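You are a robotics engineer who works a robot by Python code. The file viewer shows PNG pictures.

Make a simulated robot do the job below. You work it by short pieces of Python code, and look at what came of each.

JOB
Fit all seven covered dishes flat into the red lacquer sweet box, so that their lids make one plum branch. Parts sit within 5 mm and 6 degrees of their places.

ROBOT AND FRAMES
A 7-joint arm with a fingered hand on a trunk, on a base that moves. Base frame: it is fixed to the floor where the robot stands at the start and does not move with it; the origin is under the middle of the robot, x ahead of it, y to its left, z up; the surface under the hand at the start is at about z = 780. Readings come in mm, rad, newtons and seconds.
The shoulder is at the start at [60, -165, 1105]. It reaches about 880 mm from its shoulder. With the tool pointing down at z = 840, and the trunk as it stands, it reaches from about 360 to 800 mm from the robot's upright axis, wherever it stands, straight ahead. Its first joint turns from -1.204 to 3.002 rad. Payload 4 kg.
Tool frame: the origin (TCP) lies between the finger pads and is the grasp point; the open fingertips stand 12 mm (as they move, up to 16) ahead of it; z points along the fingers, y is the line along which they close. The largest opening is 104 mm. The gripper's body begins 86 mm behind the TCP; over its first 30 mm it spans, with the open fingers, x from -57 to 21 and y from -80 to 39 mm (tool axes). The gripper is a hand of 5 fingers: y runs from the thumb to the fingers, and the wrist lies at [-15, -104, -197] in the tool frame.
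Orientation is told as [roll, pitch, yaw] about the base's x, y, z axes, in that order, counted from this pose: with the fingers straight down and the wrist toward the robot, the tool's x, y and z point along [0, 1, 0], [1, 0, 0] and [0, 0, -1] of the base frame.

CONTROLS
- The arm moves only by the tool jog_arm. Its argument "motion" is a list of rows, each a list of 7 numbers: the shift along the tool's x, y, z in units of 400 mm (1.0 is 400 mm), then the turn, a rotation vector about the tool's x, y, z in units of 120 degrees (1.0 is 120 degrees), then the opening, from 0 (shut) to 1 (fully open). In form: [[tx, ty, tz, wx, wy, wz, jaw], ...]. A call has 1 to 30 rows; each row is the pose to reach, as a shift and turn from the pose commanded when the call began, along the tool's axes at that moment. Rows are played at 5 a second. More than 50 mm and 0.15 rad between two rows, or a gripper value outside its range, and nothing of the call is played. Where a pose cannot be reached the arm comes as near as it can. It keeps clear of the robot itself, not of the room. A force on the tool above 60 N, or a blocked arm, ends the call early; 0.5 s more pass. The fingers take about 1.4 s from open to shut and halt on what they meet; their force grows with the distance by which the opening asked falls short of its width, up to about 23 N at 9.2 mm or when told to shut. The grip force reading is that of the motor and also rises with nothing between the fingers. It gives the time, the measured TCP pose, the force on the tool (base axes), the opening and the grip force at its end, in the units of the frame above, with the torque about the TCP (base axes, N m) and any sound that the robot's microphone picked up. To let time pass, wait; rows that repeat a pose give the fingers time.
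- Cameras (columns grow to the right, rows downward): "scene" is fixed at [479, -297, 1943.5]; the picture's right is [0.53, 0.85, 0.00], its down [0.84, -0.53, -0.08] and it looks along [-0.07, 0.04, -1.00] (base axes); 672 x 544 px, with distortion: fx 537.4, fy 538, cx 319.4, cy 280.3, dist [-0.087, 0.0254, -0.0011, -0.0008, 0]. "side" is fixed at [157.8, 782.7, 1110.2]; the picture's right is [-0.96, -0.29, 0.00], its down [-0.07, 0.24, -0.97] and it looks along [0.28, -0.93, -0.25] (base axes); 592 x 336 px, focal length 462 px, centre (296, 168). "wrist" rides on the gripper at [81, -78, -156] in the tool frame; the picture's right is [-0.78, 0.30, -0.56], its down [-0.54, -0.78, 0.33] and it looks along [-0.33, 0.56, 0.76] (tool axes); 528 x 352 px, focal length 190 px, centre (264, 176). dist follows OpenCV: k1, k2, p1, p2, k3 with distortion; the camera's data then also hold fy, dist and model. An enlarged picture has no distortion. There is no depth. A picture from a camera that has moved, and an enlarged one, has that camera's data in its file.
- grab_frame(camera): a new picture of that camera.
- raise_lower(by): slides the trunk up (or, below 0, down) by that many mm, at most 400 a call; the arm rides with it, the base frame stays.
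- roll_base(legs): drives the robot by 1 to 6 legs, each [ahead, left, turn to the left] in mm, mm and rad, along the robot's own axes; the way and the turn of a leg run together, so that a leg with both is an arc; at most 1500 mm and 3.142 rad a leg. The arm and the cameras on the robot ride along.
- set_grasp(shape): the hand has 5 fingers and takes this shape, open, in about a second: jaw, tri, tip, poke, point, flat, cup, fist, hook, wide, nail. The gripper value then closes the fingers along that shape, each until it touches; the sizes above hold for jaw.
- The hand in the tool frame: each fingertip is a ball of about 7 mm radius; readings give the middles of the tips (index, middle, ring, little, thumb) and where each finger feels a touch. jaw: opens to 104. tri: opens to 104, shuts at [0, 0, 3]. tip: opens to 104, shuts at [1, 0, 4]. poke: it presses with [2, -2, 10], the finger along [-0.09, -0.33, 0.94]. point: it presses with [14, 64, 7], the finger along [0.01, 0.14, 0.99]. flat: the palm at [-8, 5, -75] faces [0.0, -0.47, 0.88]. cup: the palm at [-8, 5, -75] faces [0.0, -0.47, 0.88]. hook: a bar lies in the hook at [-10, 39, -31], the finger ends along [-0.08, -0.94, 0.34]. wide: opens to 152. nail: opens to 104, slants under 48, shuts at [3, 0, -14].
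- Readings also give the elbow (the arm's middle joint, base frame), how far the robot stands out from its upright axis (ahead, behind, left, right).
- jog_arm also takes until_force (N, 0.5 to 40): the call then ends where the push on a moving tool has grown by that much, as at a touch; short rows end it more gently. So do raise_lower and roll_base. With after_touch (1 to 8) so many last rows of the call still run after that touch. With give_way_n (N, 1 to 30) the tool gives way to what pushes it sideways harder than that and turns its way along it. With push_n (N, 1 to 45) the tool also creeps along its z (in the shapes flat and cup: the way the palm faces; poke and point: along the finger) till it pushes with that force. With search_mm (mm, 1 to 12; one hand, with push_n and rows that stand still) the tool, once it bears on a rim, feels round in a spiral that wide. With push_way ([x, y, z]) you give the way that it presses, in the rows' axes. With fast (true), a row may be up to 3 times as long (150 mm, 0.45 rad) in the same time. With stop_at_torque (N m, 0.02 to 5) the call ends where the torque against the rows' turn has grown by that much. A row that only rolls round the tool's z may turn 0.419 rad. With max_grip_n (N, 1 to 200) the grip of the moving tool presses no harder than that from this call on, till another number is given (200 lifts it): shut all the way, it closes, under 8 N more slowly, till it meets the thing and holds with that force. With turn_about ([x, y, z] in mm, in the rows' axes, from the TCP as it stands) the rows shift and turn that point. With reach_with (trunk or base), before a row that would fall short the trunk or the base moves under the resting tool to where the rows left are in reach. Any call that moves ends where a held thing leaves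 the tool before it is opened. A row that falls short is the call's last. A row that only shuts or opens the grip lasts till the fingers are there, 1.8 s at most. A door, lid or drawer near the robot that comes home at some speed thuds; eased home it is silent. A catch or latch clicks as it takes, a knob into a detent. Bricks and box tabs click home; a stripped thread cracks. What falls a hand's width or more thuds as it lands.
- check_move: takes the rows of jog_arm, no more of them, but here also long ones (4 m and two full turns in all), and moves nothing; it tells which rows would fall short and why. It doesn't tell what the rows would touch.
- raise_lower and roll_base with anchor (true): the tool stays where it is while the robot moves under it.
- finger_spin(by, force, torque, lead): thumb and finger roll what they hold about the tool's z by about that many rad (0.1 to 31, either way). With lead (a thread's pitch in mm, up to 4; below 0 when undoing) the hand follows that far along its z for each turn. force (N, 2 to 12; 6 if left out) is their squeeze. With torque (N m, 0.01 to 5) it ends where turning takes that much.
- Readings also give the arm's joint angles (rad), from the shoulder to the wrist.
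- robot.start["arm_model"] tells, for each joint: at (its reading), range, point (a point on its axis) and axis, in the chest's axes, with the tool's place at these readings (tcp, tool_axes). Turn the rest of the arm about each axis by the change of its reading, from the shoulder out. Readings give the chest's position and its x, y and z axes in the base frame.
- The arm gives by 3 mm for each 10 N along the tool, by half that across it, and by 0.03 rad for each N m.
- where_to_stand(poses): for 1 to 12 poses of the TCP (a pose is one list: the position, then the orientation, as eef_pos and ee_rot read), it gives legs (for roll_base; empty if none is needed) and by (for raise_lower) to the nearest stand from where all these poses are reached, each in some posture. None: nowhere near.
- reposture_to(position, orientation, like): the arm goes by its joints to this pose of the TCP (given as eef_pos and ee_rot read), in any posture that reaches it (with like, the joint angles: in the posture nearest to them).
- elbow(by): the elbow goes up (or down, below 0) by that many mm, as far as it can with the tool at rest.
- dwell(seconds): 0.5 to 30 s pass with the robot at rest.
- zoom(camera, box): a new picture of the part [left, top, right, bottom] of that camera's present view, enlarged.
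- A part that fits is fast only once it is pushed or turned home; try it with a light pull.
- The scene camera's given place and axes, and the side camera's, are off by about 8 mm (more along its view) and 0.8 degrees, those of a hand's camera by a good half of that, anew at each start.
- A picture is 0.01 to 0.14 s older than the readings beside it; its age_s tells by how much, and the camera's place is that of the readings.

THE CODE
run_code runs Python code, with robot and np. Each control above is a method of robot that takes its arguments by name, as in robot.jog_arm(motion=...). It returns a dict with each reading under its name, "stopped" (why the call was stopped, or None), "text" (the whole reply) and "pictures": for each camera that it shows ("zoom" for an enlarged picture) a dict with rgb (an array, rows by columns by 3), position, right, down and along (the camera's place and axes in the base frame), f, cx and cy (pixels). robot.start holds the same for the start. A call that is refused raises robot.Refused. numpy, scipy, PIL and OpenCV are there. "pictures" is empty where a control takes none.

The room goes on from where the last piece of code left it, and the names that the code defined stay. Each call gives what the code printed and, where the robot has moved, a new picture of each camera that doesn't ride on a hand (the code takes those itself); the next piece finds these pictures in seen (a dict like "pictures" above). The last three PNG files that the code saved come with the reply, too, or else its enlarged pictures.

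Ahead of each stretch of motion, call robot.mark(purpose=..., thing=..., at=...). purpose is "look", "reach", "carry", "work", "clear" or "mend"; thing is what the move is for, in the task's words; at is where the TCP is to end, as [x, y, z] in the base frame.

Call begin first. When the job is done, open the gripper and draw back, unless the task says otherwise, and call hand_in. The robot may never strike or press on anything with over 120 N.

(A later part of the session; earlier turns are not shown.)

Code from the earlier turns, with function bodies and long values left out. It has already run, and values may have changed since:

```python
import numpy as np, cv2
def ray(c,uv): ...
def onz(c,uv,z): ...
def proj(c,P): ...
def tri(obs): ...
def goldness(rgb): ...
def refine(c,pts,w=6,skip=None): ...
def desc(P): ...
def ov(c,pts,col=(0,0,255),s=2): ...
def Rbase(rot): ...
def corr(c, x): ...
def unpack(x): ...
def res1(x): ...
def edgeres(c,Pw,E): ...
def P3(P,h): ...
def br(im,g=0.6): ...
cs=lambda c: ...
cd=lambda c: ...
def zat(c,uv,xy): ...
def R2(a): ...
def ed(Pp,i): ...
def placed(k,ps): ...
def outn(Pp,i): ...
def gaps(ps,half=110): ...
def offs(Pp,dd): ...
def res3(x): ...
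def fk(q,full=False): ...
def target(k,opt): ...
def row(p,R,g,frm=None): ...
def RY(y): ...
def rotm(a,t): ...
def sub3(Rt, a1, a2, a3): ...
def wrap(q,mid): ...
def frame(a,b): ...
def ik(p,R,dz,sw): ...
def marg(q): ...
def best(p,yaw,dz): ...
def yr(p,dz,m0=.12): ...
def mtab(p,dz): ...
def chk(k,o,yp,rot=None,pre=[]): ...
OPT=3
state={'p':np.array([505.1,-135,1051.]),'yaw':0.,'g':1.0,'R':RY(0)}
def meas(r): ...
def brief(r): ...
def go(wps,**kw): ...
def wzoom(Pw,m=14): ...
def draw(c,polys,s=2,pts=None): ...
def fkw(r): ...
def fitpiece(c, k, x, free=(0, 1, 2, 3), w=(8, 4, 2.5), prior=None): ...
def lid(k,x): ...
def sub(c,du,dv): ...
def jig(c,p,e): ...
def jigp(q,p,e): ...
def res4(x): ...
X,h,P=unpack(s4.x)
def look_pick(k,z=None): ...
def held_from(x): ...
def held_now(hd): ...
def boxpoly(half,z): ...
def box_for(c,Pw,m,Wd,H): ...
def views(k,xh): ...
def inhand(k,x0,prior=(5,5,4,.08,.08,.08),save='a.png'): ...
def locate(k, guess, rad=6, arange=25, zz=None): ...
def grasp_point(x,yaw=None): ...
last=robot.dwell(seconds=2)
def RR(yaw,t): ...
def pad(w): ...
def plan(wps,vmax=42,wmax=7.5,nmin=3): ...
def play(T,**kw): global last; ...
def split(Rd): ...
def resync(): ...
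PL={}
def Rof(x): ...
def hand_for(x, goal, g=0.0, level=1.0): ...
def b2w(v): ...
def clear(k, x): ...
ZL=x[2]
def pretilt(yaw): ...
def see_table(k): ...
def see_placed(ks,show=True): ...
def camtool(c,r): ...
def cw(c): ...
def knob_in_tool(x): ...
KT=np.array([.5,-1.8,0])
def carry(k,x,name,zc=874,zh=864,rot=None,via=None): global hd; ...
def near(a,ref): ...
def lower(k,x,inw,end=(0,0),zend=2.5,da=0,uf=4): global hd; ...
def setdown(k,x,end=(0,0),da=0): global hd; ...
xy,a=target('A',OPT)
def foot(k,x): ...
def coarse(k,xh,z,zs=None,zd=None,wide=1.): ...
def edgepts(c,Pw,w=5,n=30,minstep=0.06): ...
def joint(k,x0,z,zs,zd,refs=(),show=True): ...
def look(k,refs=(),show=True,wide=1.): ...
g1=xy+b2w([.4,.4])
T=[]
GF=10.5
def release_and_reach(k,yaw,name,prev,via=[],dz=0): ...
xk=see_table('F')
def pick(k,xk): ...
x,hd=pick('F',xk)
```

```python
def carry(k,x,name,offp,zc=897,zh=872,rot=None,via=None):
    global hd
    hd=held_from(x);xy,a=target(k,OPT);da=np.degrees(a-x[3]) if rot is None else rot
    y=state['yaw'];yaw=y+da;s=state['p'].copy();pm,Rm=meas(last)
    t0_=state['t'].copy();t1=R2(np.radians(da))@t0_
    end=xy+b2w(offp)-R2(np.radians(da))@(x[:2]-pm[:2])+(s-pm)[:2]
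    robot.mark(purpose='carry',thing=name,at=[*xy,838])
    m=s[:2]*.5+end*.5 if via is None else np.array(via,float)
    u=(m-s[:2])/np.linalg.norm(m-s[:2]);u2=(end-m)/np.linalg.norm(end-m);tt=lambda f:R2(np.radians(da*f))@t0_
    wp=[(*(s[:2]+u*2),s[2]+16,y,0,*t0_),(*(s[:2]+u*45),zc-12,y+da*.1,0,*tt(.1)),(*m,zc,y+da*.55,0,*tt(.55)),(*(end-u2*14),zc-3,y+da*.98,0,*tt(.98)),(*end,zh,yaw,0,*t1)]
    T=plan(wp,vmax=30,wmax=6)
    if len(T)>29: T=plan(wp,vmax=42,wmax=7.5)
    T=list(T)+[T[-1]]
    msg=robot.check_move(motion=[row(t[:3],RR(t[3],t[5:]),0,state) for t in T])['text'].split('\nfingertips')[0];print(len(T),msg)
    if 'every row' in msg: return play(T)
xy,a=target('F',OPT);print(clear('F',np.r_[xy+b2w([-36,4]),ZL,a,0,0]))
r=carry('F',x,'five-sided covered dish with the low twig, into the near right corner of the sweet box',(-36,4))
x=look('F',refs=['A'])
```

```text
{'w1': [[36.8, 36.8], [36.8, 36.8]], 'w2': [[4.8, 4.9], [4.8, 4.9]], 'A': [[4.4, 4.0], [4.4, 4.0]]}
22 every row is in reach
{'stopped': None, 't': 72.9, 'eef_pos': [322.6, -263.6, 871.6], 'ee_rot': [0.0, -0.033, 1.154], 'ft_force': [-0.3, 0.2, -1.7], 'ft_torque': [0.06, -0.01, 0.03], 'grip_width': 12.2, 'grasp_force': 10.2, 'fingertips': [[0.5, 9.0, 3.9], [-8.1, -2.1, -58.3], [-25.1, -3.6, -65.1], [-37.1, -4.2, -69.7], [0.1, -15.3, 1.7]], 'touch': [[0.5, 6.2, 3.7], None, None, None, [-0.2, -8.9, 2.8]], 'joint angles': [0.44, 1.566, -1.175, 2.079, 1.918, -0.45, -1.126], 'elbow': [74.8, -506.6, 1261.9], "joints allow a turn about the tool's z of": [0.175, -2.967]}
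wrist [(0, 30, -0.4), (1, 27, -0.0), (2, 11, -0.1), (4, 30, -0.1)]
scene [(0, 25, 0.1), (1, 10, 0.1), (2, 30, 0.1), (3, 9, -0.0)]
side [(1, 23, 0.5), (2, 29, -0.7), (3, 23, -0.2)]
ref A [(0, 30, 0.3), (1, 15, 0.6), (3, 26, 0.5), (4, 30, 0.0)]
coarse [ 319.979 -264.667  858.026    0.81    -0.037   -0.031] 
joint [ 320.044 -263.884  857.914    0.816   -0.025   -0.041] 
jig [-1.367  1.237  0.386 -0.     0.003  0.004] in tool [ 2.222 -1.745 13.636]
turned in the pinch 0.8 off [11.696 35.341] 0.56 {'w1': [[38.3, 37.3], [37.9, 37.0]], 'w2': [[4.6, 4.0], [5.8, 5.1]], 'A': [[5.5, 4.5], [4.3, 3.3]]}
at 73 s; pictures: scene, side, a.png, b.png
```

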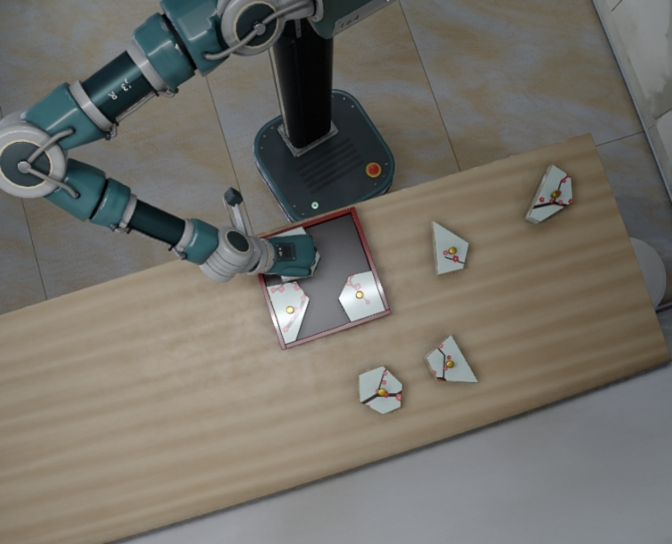

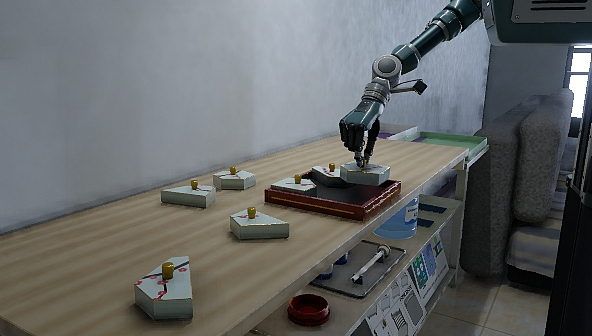

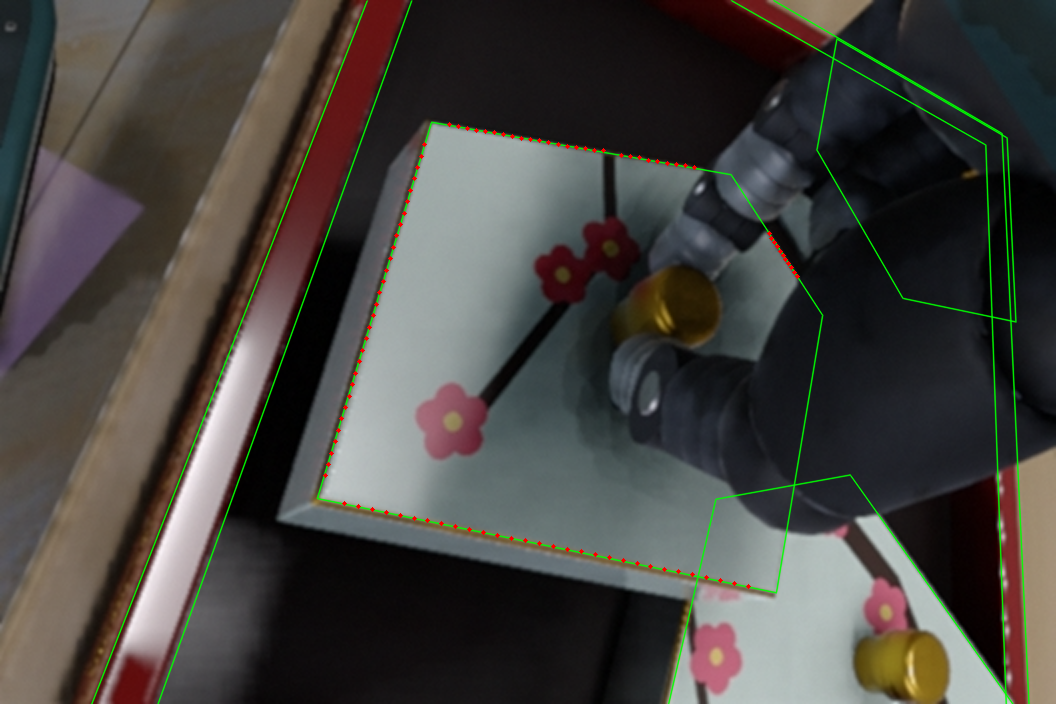

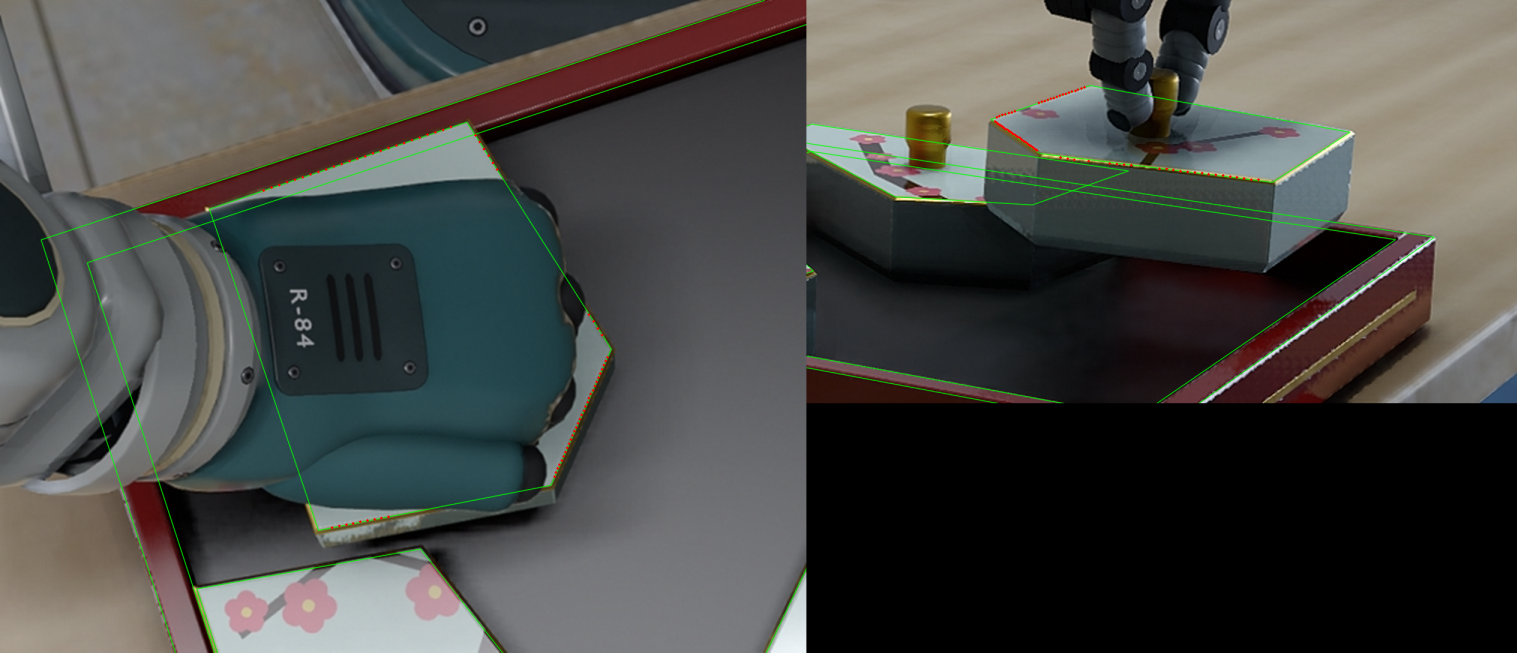

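```python
def path(k,x,pts,uf=3,level=1.,**kw):
    # pts: (puzzle dx, puzzle dy, lid z) from the dish's place
    global hd
    hd=held_from(x);xy,a=target(k,OPT);a=near(a,x[3])
    return play([hand_for(x,(*(xy+b2w(p[:2])),p[2],a+(np.radians(p[3]) if len(p)>3 else 0)),level=level) for p in pts],until_force=uf,**kw)
r=path('F',x,[(-37,3,857),(-37,3,852),(-37,3.3,846),(-37,3.6,840),(-35,3.6,834),(-29,3.1,829.5),(-21,2.5,827.5),(-13,1.9,826.5),(-7,1.4,826),(-4,1,826),(-3,.9,826)])
x=look('F',refs=['A']);print(foot('F',x))
```

```text
{'stopped': None, 't': 76.1, 'eef_pos': [312.9, -295.3, 839.7], 'ee_rot': [0.04, -0.041, 1.141], 'ft_force': [-1.1, -0.3, -1.9], 'ft_torque': [0.05, 0.03, 0.0], 'grip_width': 12.2, 'grasp_force': 10.7, 'fingertips': [[1.6, 11.2, 5.2], [-8.1, -2.1, -58.3], [-25.1, -3.6, -65.1], [-37.1, -4.2, -69.7], [0.1, -15.3, 1.7]], 'touch': [[1.1, 6.0, 3.9], None, None, None, [0.9, -8.2, 2.8]], 'joint angles': [0.374, 1.55, -1.189, 1.936, 2.206, -0.469, -1.447], 'elbow': [74.4, -505.1, 1257.7], "joints allow a turn about the tool's z of": [0.349, -2.793]}
wrist [(0, 30, -0.1), (1, 27, 0.0), (2, 11, -0.3), (4, 30, 0.2)]
scene [(0, 30, -0.0), (1, 21, 0.3), (2, 30, 0.1)]
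side [(0, 11, -0.5), (1, 21, 0.6), (2, 30, -0.5)]
ref A [(0, 30, -0.2), (1, 8, -0.0), (4, 7, 0.1)]
coarse [ 309.865 -296.043  825.604    0.806   -0.01    -0.032] 
joint [ 310.643 -296.318  826.199    0.8     -0.02    -0.013] 
jig [-0.636  0.24   0.21   0.002  0.003 -0.004] in tool [ 1.09  -2.418 13.467]
turned in the pinch -0.3 off [2.294 2.907] -0.37 {'w1': [[3.9, 4.5], [3.5, 4.1]], 'w2': [[2.1, 2.6], [2.5, 3.0]], 'A': [[1.9, 1.9], [1.4, 1.4]]}
[[ 105.991 -107.395  797.532]
 [  33.755 -106.889  796.361]
 [  17.965  -36.38   797.306]
 [  45.062   -7.306  798.244]
 [ 106.523  -16.356  799.093]]
at 76 s; pictures: scene, side, a.png, b.png
```

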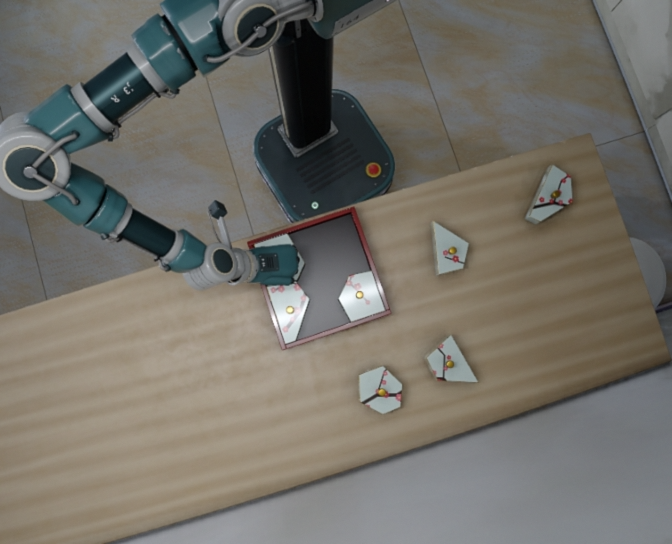

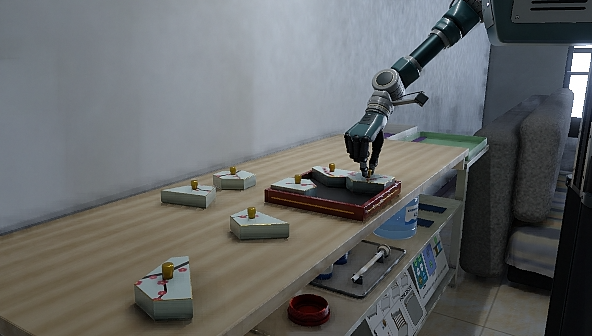

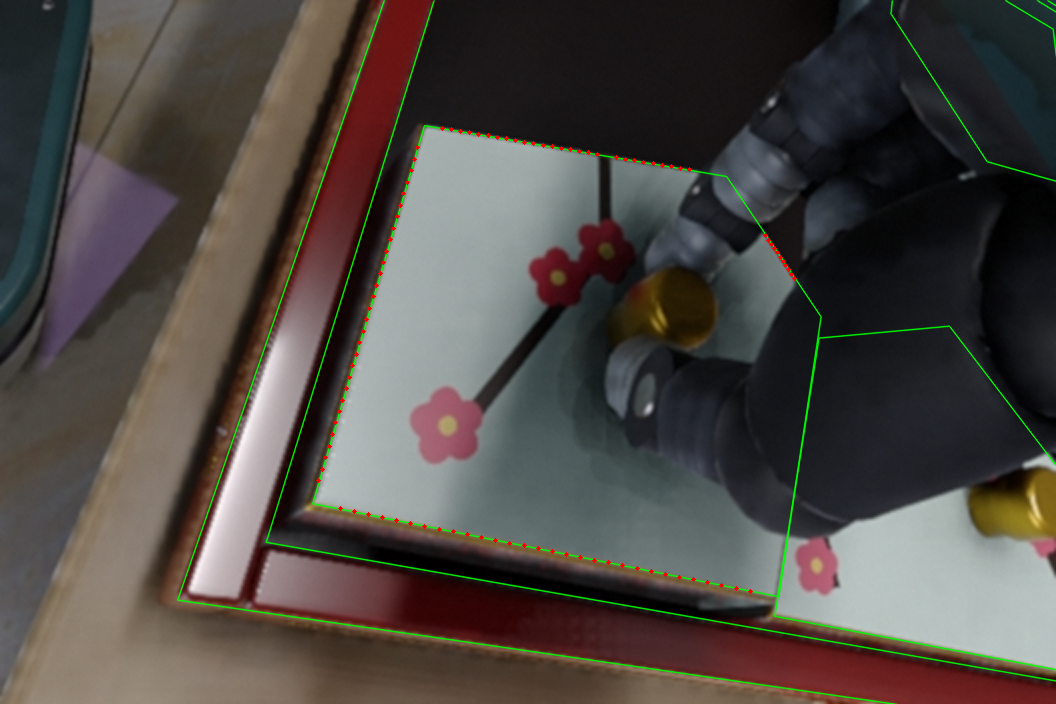

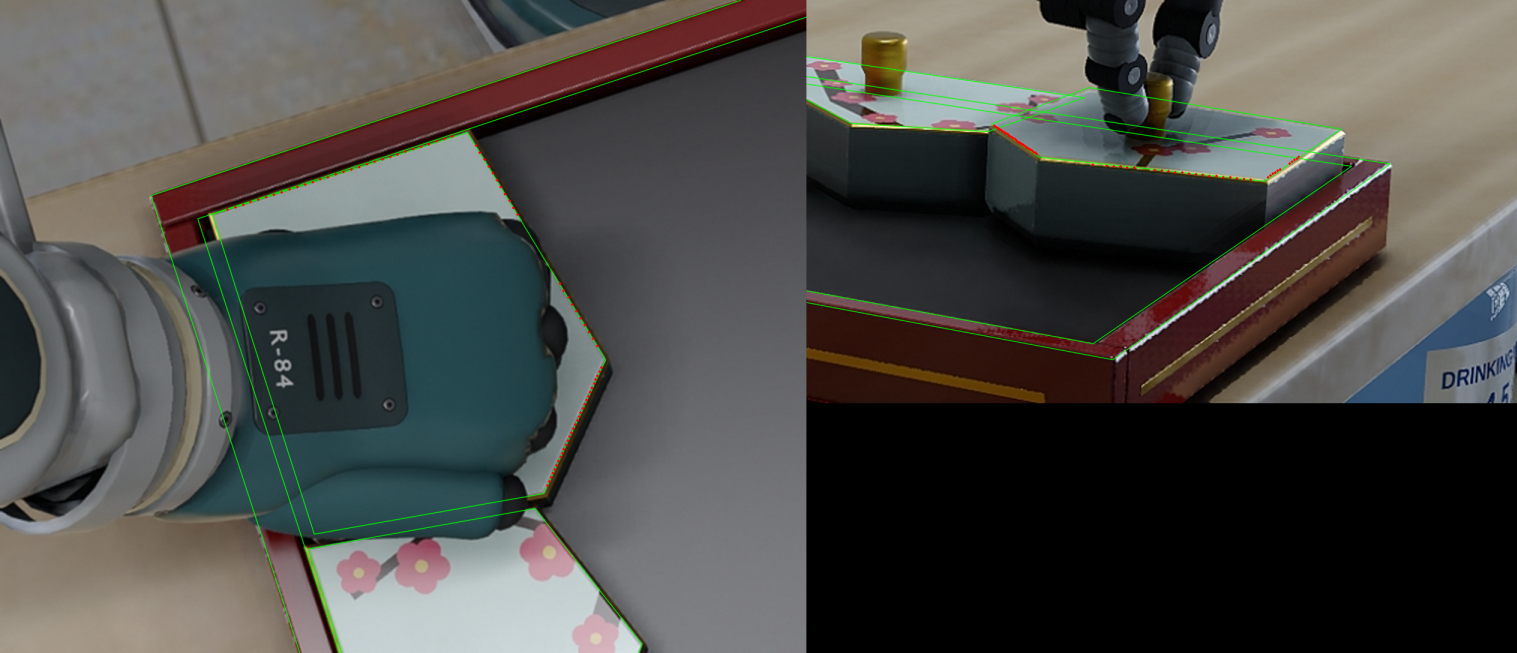

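```python
r=path('F',x,[(-1.3,.5,826),(.5,-.5,825.5),(.5,-.5,824.8),(.5,-.5,ZL+.5),(.5,-.5,ZL-.9)],uf=3.5,level=.8)
x=look('F',refs=['A']);print(foot('F',x))
```

```text
{'stopped': None, 't': 77.3, 'eef_pos': [308.4, -299.2, 837.8], 'ee_rot': [0.066, -0.045, 1.149], 'ft_force': [0.3, 1.1, -0.4], 'ft_torque': [-0.04, -0.03, 0.01], 'grip_width': 12.2, 'grasp_force': 10.7, 'fingertips': [[1.6, 11.2, 5.2], [-8.1, -2.1, -58.3], [-25.1, -3.6, -65.1], [-37.1, -4.2, -69.7], [0.1, -15.3, 1.7]], 'touch': [[1.8, 6.4, 4.7], None, None, None, [-0.3, -8.8, 2.6]], 'joint angles': [0.37, 1.543, -1.187, 1.909, 2.248, -0.504, -1.485], 'elbow': [75.8, -502.2, 1252.9], "joints allow a turn about the tool's z of": [0.349, -2.793]}
wrist [(0, 30, 0.0), (1, 27, 0.1), (2, 10, 0.1), (3, 6, 0.1), (4, 30, -0.0)]
scene [(0, 30, 0.0), (1, 23, -0.0), (2, 30, -0.2)]
side [(0, 11, -0.8), (1, 19, 1.0), (2, 29, -0.5), (3, 22, -0.3), (4, 8, -0.1)]
ref A [(0, 29, 0.1), (1, 6, 0.1)]
coarse [ 306.802 -299.748  822.457    0.815    0.002   -0.021] 
joint [ 307.269 -299.488  823.115    0.808   -0.004   -0.001] 
jig [ 0.469  0.843 -0.726 -0.    -0.     0.001] in tool [-0.053 -1.385 14.666]
turned in the pinch -0.0 off [-1.08  -0.262] 0.14 {'w1': [[0.4, 0.2], [0.3, 0.1]], 'w2': [[-0.0, -0.2], [-0.0, -0.2]], 'A': [[4.1, 3.5], [4.0, 3.5]]}
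[[ 109.956 -110.001  794.7  ]
 [  37.709 -110.149  794.423]
 [  21.299  -39.775  794.476]
 [  48.144  -10.453  794.627]
 [ 109.689  -18.948  794.849]]
at 77 s; pictures: scene, side, a.png, b.png
```

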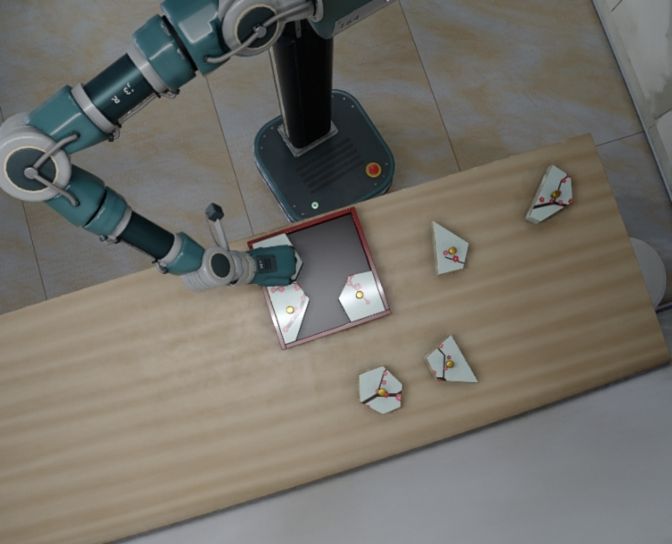

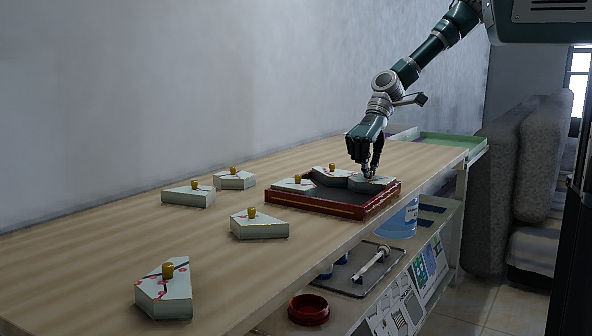

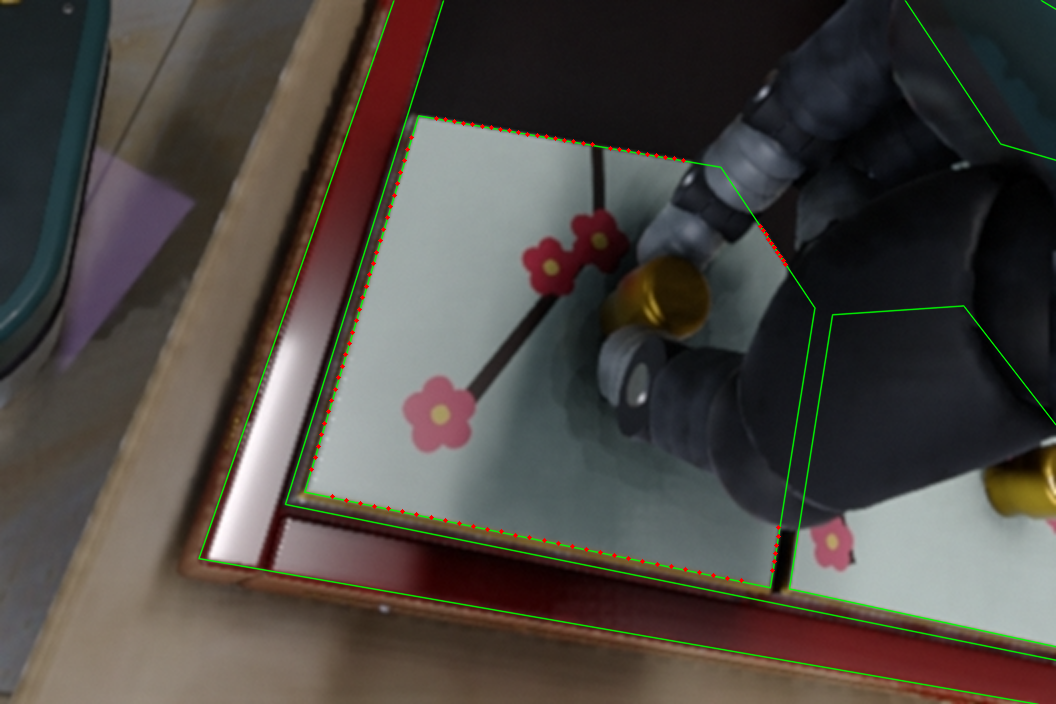

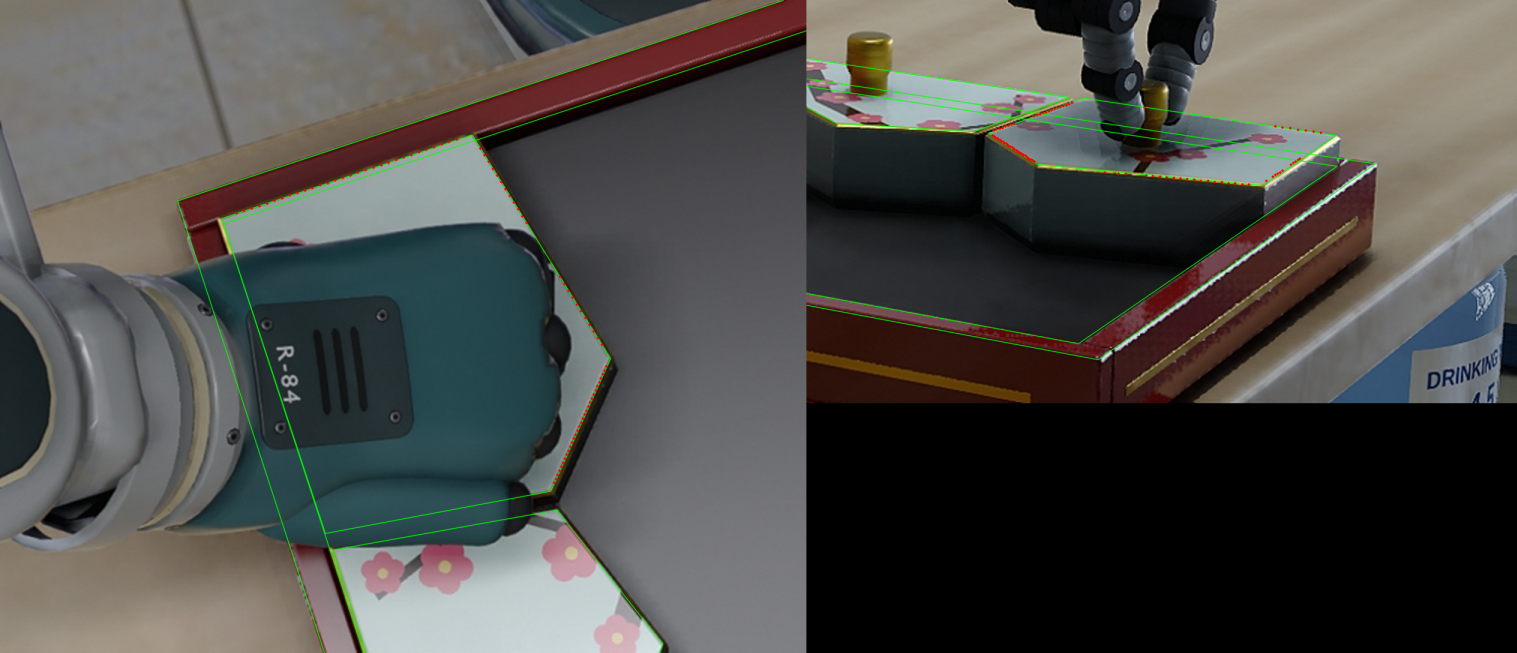

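```python
PL['F']=x.copy();PL['F'][2]=ZL;PL['F'][4:]=0
for yy in(80,88): print(yy,chk('G',OPT,yy))
r=release_and_reach('G',85,'long covered dish with the trunk','five-sided covered dish with the low twig',dz=.3)
xk=see_table('G');see_placed(['A','B','F'])
```

```text
80 every row is in reach
88 every row is in reach
{'stopped': None, 't': 78.8, 'eef_pos': [309.1, -298.8, 835.8], 'ee_rot': [0.065, -0.042, 1.148], 'ft_force': [0.1, -0.4, 0.3], 'ft_torque': [-0.02, 0.0, -0.02], 'grip_width': 34.1, 'grasp_force': 0.1, 'fingertips': [[0.0, 22.9, 3.2], [-9.1, -3.5, -49.2], [-25.2, -7.1, -58.0], [-37.6, -7.5, -63.2], [-0.4, -23.7, 2.8]], 'joint angles': [0.37, 1.543, -1.189, 1.906, 2.25, -0.504, -1.489], 'elbow': [75.8, -502.2, 1252.9], "joints allow a turn about the tool's z of": [0.349, -2.793]}
18 every row is in reach
{'stopped': None, 't': 83.5, 'eef_pos': [498.6, 275.5, 842.2], 'ee_rot': [0.001, -0.027, 1.476], 'ft_force': [0.3, 0.1, -0.3], 'ft_torque': [0.02, 0.03, 0.02], 'grip_width': 38.8, 'grasp_force': 0.0, 'fingertips': [[-0.3, 25.9, 3.2], [-9.4, -4.1, -47.8], [-24.7, -7.5, -54.8], [-35.8, -8.8, -61.6], [-0.4, -27.9, 2.8]], 'joint angles': [0.997, -0.106, -1.426, 0.998, 1.293, -0.812, -0.517], 'elbow': [344.4, -111.9, 1097.6], "joints allow a turn about the tool's z of": [1.571, -0.524]}
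dish [495.177 275.301 809.444   0.     -0.     -0.   ] in tool [ 3.356 -1.406 32.733] [(0, 24, -0.0, 0.1), (1, 20, -0.0, 0.2), (2, 13, 0.0, 0.2), (3, 30, -0.0, 0.2), (4, 16, 0.0, 0.2)]
A [ 406.744 -334.946  822.843    1.236   -0.007    0.001] off [ 0.7 -0.3] -0.3 edges 5 5
B [ 455.462 -197.868  823.047   -0.645   -0.001    0.   ] off [ 0.7 -0.3] -0.0 edges 5 5
F [ 307.295 -299.271  822.924    0.805   -0.005   -0.   ] off [-1.1 -0. ] -0.1 edges 5 5
  A {'w0': [0.1, 0.2], 'w1': [0.5, 1.0], 'F': [3.7, 4.0]}
  B {'w0': [-0.2, 0.2], 'w3': [0.9, 0.9]}
  F {'w1': [0.5, 0.6], 'w2': [-0.2, -0.1], 'A': [4.0, 3.7]}
at 84 s; pictures: scene, side, a.png, b.png
```

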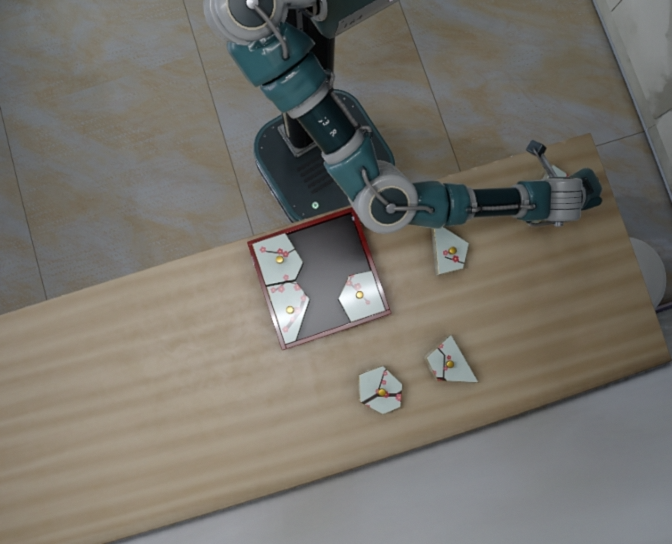

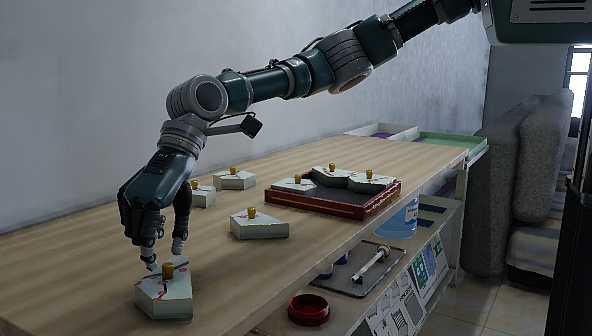

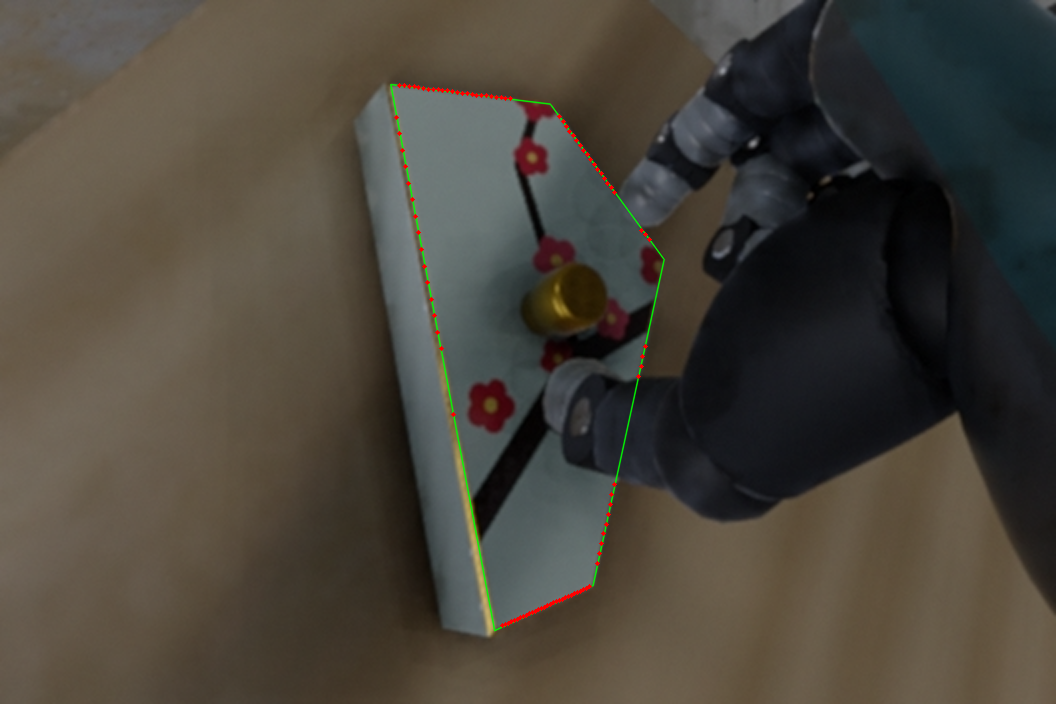

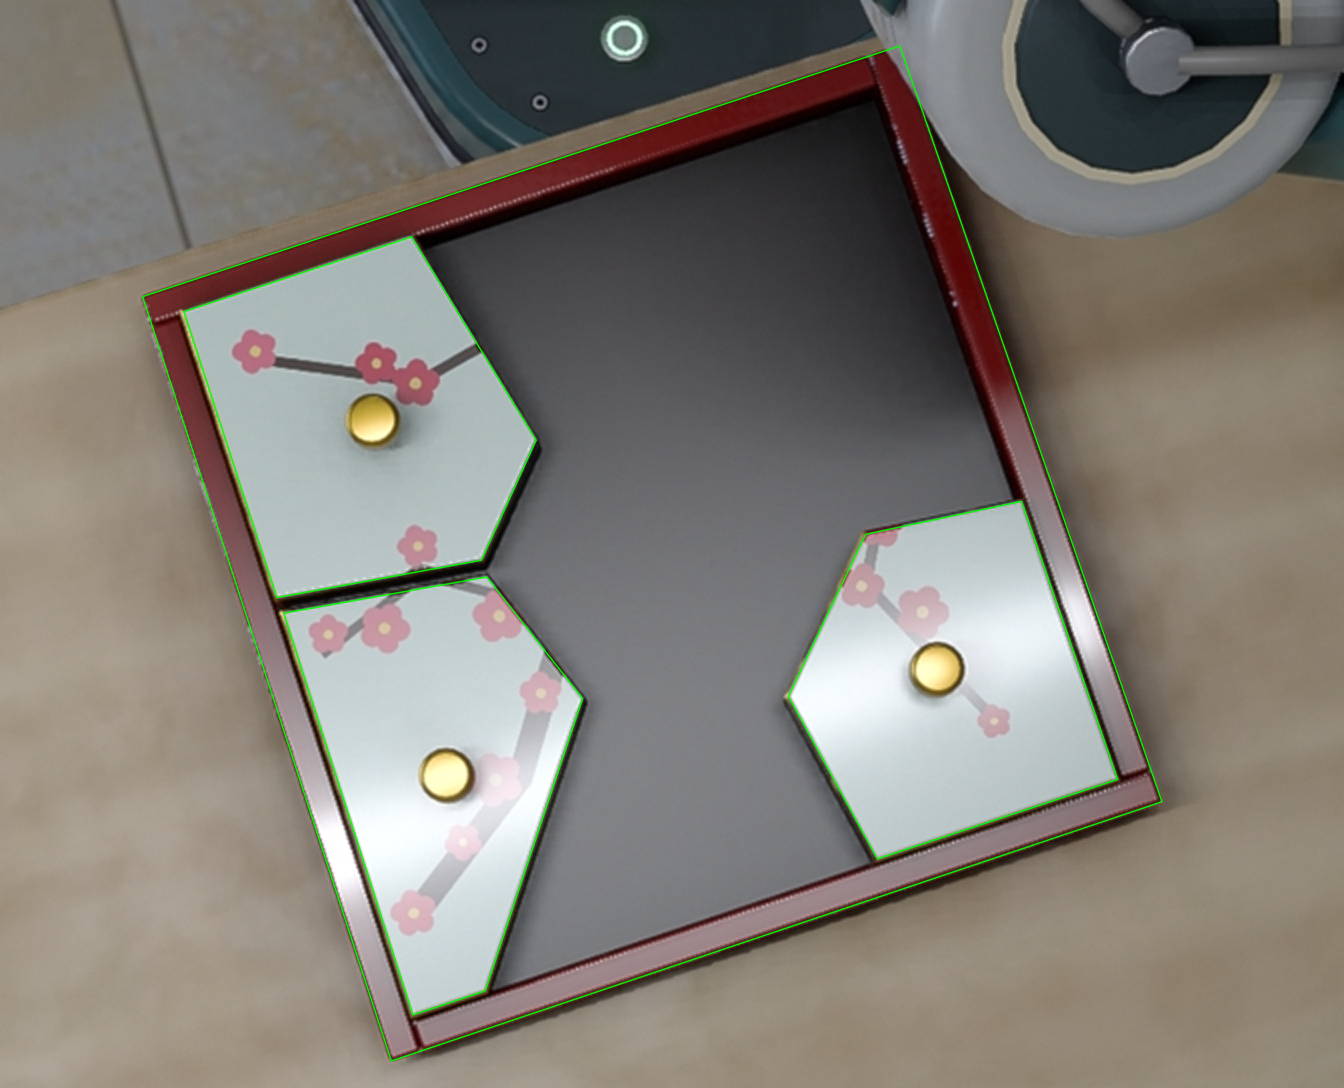

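```python
resync()
def pick(k,xk):
    gp=grasp_point(xk)+[0,0,.4];y=state['yaw'];t=pretilt(y);s=state['p'].copy();print('grasp at',gp);d=s[2]-gp[2]
    play([(*(s[:2]*.3+gp[:2]*.7),s[2]-.15*d,y,.36,*t),(*gp[:2],s[2]-.42*d,y,.33,*t),(*gp[:2],s[2]-.72*d,y,.3,*t),(*gp[:2],s[2]-.93*d,y,.27,*t),(*gp,y,.27,*t)])
    x=inhand(k,xk,prior=(5,5,1.5,.05,.003,.003),save=None)
    v=knob_in_tool(x);d=v-[KT[0],KT[1],3.7];print('knob',v,d)
    if abs(d[0])>3 or abs(d[1])>3.5 or abs(d[2])>3: print('check first');return x,None
    d=np.where(np.abs(d)>[.6,1.2,1.2],d*.8,0);rows=[]
    if d.any(): gp=gp+state['R']@d;rows=[(*gp,y,.27,*t)]
    play(rows+[(*gp,y,0,*t)],max_grip_n=GF)
    x=inhand(k,x,prior=(5,5,1.5,.05,.005,.005));print('knob',knob_in_tool(x))
    return x,held_from(x)
x,hd=pick('G',xk)
```

```text
grasp at [495.845 277.045 824.344]
{'stopped': None, 't': 85.0, 'eef_pos': [496.0, 276.5, 825.6], 'ee_rot': [-0.004, -0.035, 1.475], 'ft_force': [-0.3, 0.4, -0.5], 'ft_torque': [0.04, 0.02, 0.0], 'grip_width': 29.4, 'grasp_force': 0.0, 'fingertips': [[1.1, 20.9, 4.1], [-9.4, -4.1, -47.8], [-24.7, -7.5, -54.8], [-36.0, -7.5, -60.8], [-0.3, -22.5, 2.8]], 'joint angles': [0.977, -0.117, -1.456, 0.96, 1.314, -0.763, -0.55], 'elbow': [339.4, -105.7, 1089.6], "joints allow a turn about the tool's z of": [1.571, -0.524]}
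dish [495.91  275.1   810.559   0.001  -0.      0.   ] in tool [ 0.015 -1.928 14.983] [(0, 25, -0.0, 0.2), (1, 14, 0.1, 0.2), (2, 13, -0.2, 0.6), (3, 30, 0.1, 0.2), (4, 13, -0.0, 0.2)]
knob [-0.03  -1.543  3.99 ] [-0.53   0.257  0.29 ]
{'stopped': None, 't': 86.7, 'eef_pos': [495.9, 276.4, 825.6], 'ee_rot': [-0.004, -0.035, 1.475], 'ft_force': [-0.6, -1.6, -1.2], 'mean force': [-0.09, -0.25, -0.03], 'ft_torque': [0.0, 0.01, 0.05], 'grip_width': 13.2, 'grasp_force': 5.6, 'fingertips': [[0.2, 11.3, 4.2], [-9.1, -2.9, -51.3], [-25.7, -7.2, -61.1], [-35.8, -8.4, -66.5], [-0.1, -16.2, 2.8]], 'touch': [[-0.3, 6.3, 4.3], None, None, None, [0.2, -10.3, 3.2]], 'joint angles': [0.977, -0.115, -1.456, 0.96, 1.314, -0.764, -0.548], 'elbow': [339.4, -105.7, 1089.6], "joints allow a turn about the tool's z of": [1.571, -0.524]}
dish [495.756 274.387 810.572   0.002   0.     -0.   ] in tool [ 0.011 -2.542 14.948] [(0, 24, -0.0, 0.1), (1, 14, 0.0, 0.2), (2, 13, 0.0, 0.1), (3, 30, -0.0, 0.1), (4, 13, 0.0, 0.1)]
knob [-0.029 -2.161  3.955]
at 87 s; pictures: scene, side, a.png
```

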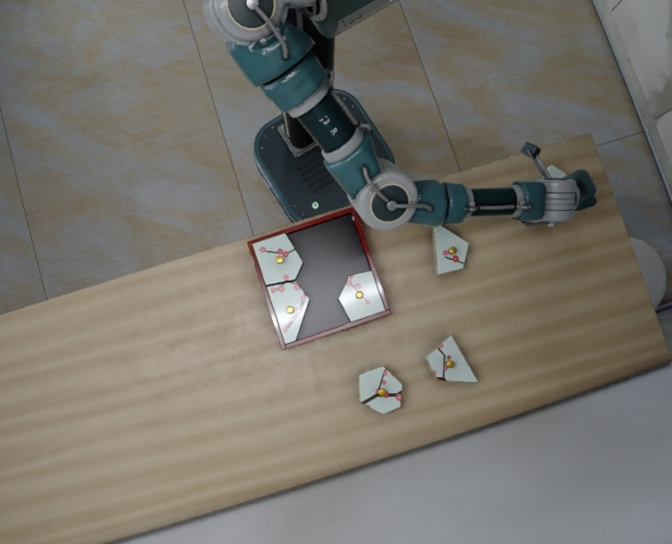

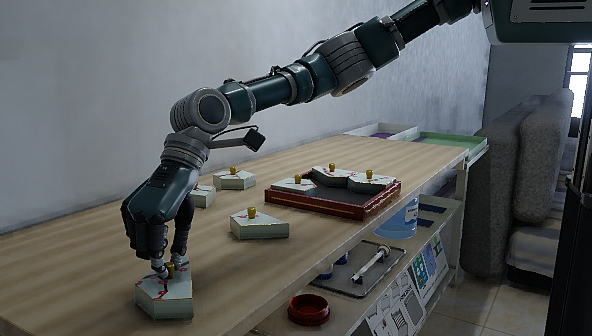

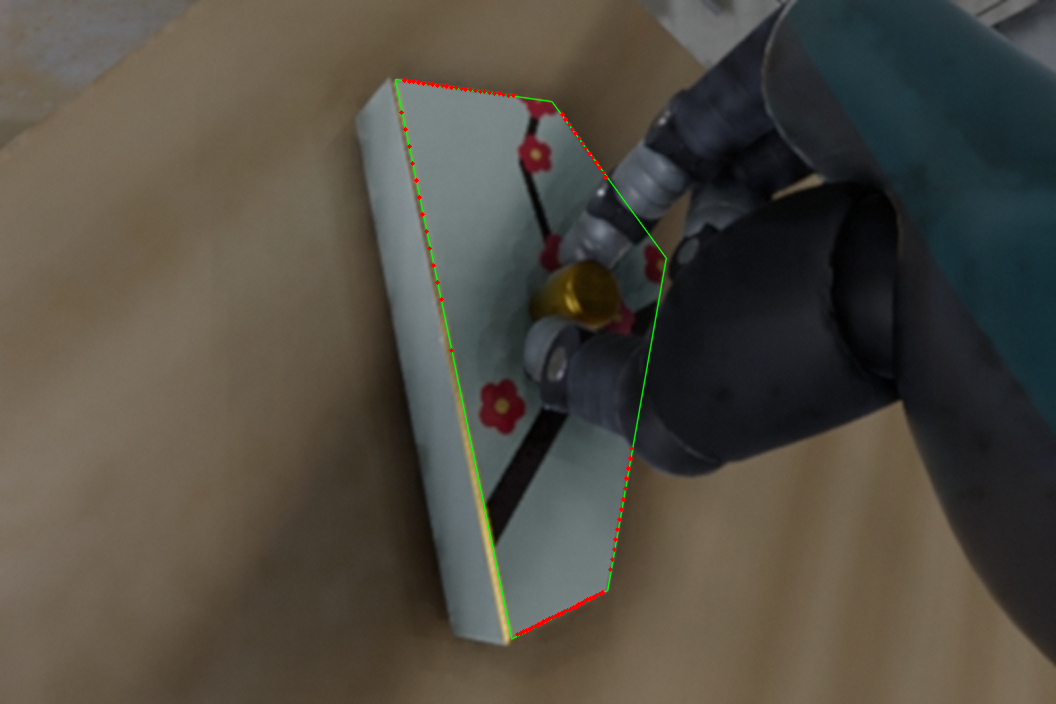

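```python
def carry(k,x,name,offp,zc=897,zh=872,rot=None,via=None,wait=0):
    global hd
    hd=held_from(x);xy,a=target(k,OPT);da=np.degrees(a-x[3]) if rot is None else rot
    resync()
    y=state['yaw'];yaw=y+da;s=state['p'].copy();pm,Rm=meas(last)
    t0_=state['t'].copy();t1=R2(np.radians(da))@t0_
    end=xy+b2w(offp)-R2(np.radians(da))@(x[:2]-pm[:2])
    robot.mark(purpose='carry',thing=name,at=[*xy,838])
    m=s[:2]*.5+end*.5 if via is None else np.array(via,float)
    u=(m-s[:2])/np.linalg.norm(m-s[:2]);u2=(end-m)/np.linalg.norm(end-m);tt=lambda f:R2(np.radians(da*f))@t0_
    wp=[(*(s[:2]+u*2),s[2]+16,y,0,*t0_),(*(s[:2]+u*40),zc-14,y+da*.08,0,*tt(.08)),(*m,zc,y+da*.55,0,*tt(.55)),(*(end-u2*14),zc-5,y+da*.98,0,*tt(.98)),(*end,zh,yaw,0,*t1)]
    for v_,w_ in((30,6),(34,6.8),(42,7.5),(45,8.2)):
        T=plan(wp,vmax=v_,wmax=w_)
        if len(T)+wait<=29: break
    T=[np.r_[s,y,0,t0_]]*wait+list(T)+[T[-1]]
    msg=robot.check_move(motion=[row(t[:3],RR(t[3],t[5:]),0,state) for t in T])['text'].split('\nfingertips')[0];print(len(T),msg)
    if 'every row' in msg: return play(T)
xy,a=target('G',OPT);print(clear('G',np.r_[xy+b2w([7,-3.5]),ZL,a,0,0]))
r=carry('G',x,'long covered dish with the trunk, into the near left corner of the sweet box',(7,-3.5),wait=2,zh=874)
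if r: x=look('G',refs=['B'])
```

```text
{'w2': [[-2.6, -2.7], [-2.6, -2.7]], 'w3': [[7.9, 7.9], [7.9, 7.9]], 'B': [[5.5, 5.8], [5.5, 5.8]]}
30 every row is in reach
{'stopped': None, 't': 93.7, 'eef_pos': [351.5, -169.2, 873.3], 'ee_rot': [-0.002, -0.03, -0.873], 'ft_force': [-0.7, 0.8, -1.6], 'ft_torque': [0.01, -0.02, -0.02], 'grip_width': 10.9, 'grasp_force': 10.4, 'fingertips': [[1.2, 10.4, 3.4], [-8.5, -1.9, -58.3], [-24.5, -5.3, -65.0], [-36.6, -5.2, -69.8], [0.5, -14.8, 1.9]], 'touch': [[0.0, 5.7, 4.5], None, None, None, [-0.5, -9.4, 3.7]], 'joint angles': [0.721, 0.85, -1.504, 2.311, 0.257, -1.979, 2.238], 'elbow': [219.5, -409.3, 1099.6], "joints allow a turn about the tool's z of": [0.524, -1.745]}
wrist [(0, 11, 0.4), (1, 14, 0.1), (2, 14, 0.5), (3, 25, -0.3), (4, 27, 0.6)]
scene [(0, 23, -0.3), (1, 27, -0.2), (4, 14, -0.3)]
side [(0, 24, 0.1), (1, 10, -0.2), (2, 7, -0.1), (4, 25, -0.1)]
ref B [(0, 30, 0.0), (1, 30, 0.0), (2, 30, 0.0), (3, 12, 0.2), (4, 8, 0.2)]
coarse [ 349.379 -168.912  858.216   -2.33    -0.022    0.033] 
joint [ 349.136 -169.501  858.066   -2.32    -0.019    0.028] 
jig [-0.519 -0.531  0.617  0.006 -0.006  0.001] in tool [-1.974 -1.745 15.193]
turned in the pinch 1.5 off [-4.796 -8.042] 1.99 {'w2': [[-2.0, -3.0], [-2.6, -3.5]], 'w3': [[12.1, 7.6], [12.7, 8.3]], 'B': [[5.9, 4.5], [6.4, 5.0]]}
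at 94 s; pictures: scene, side, a.png, b.png
```

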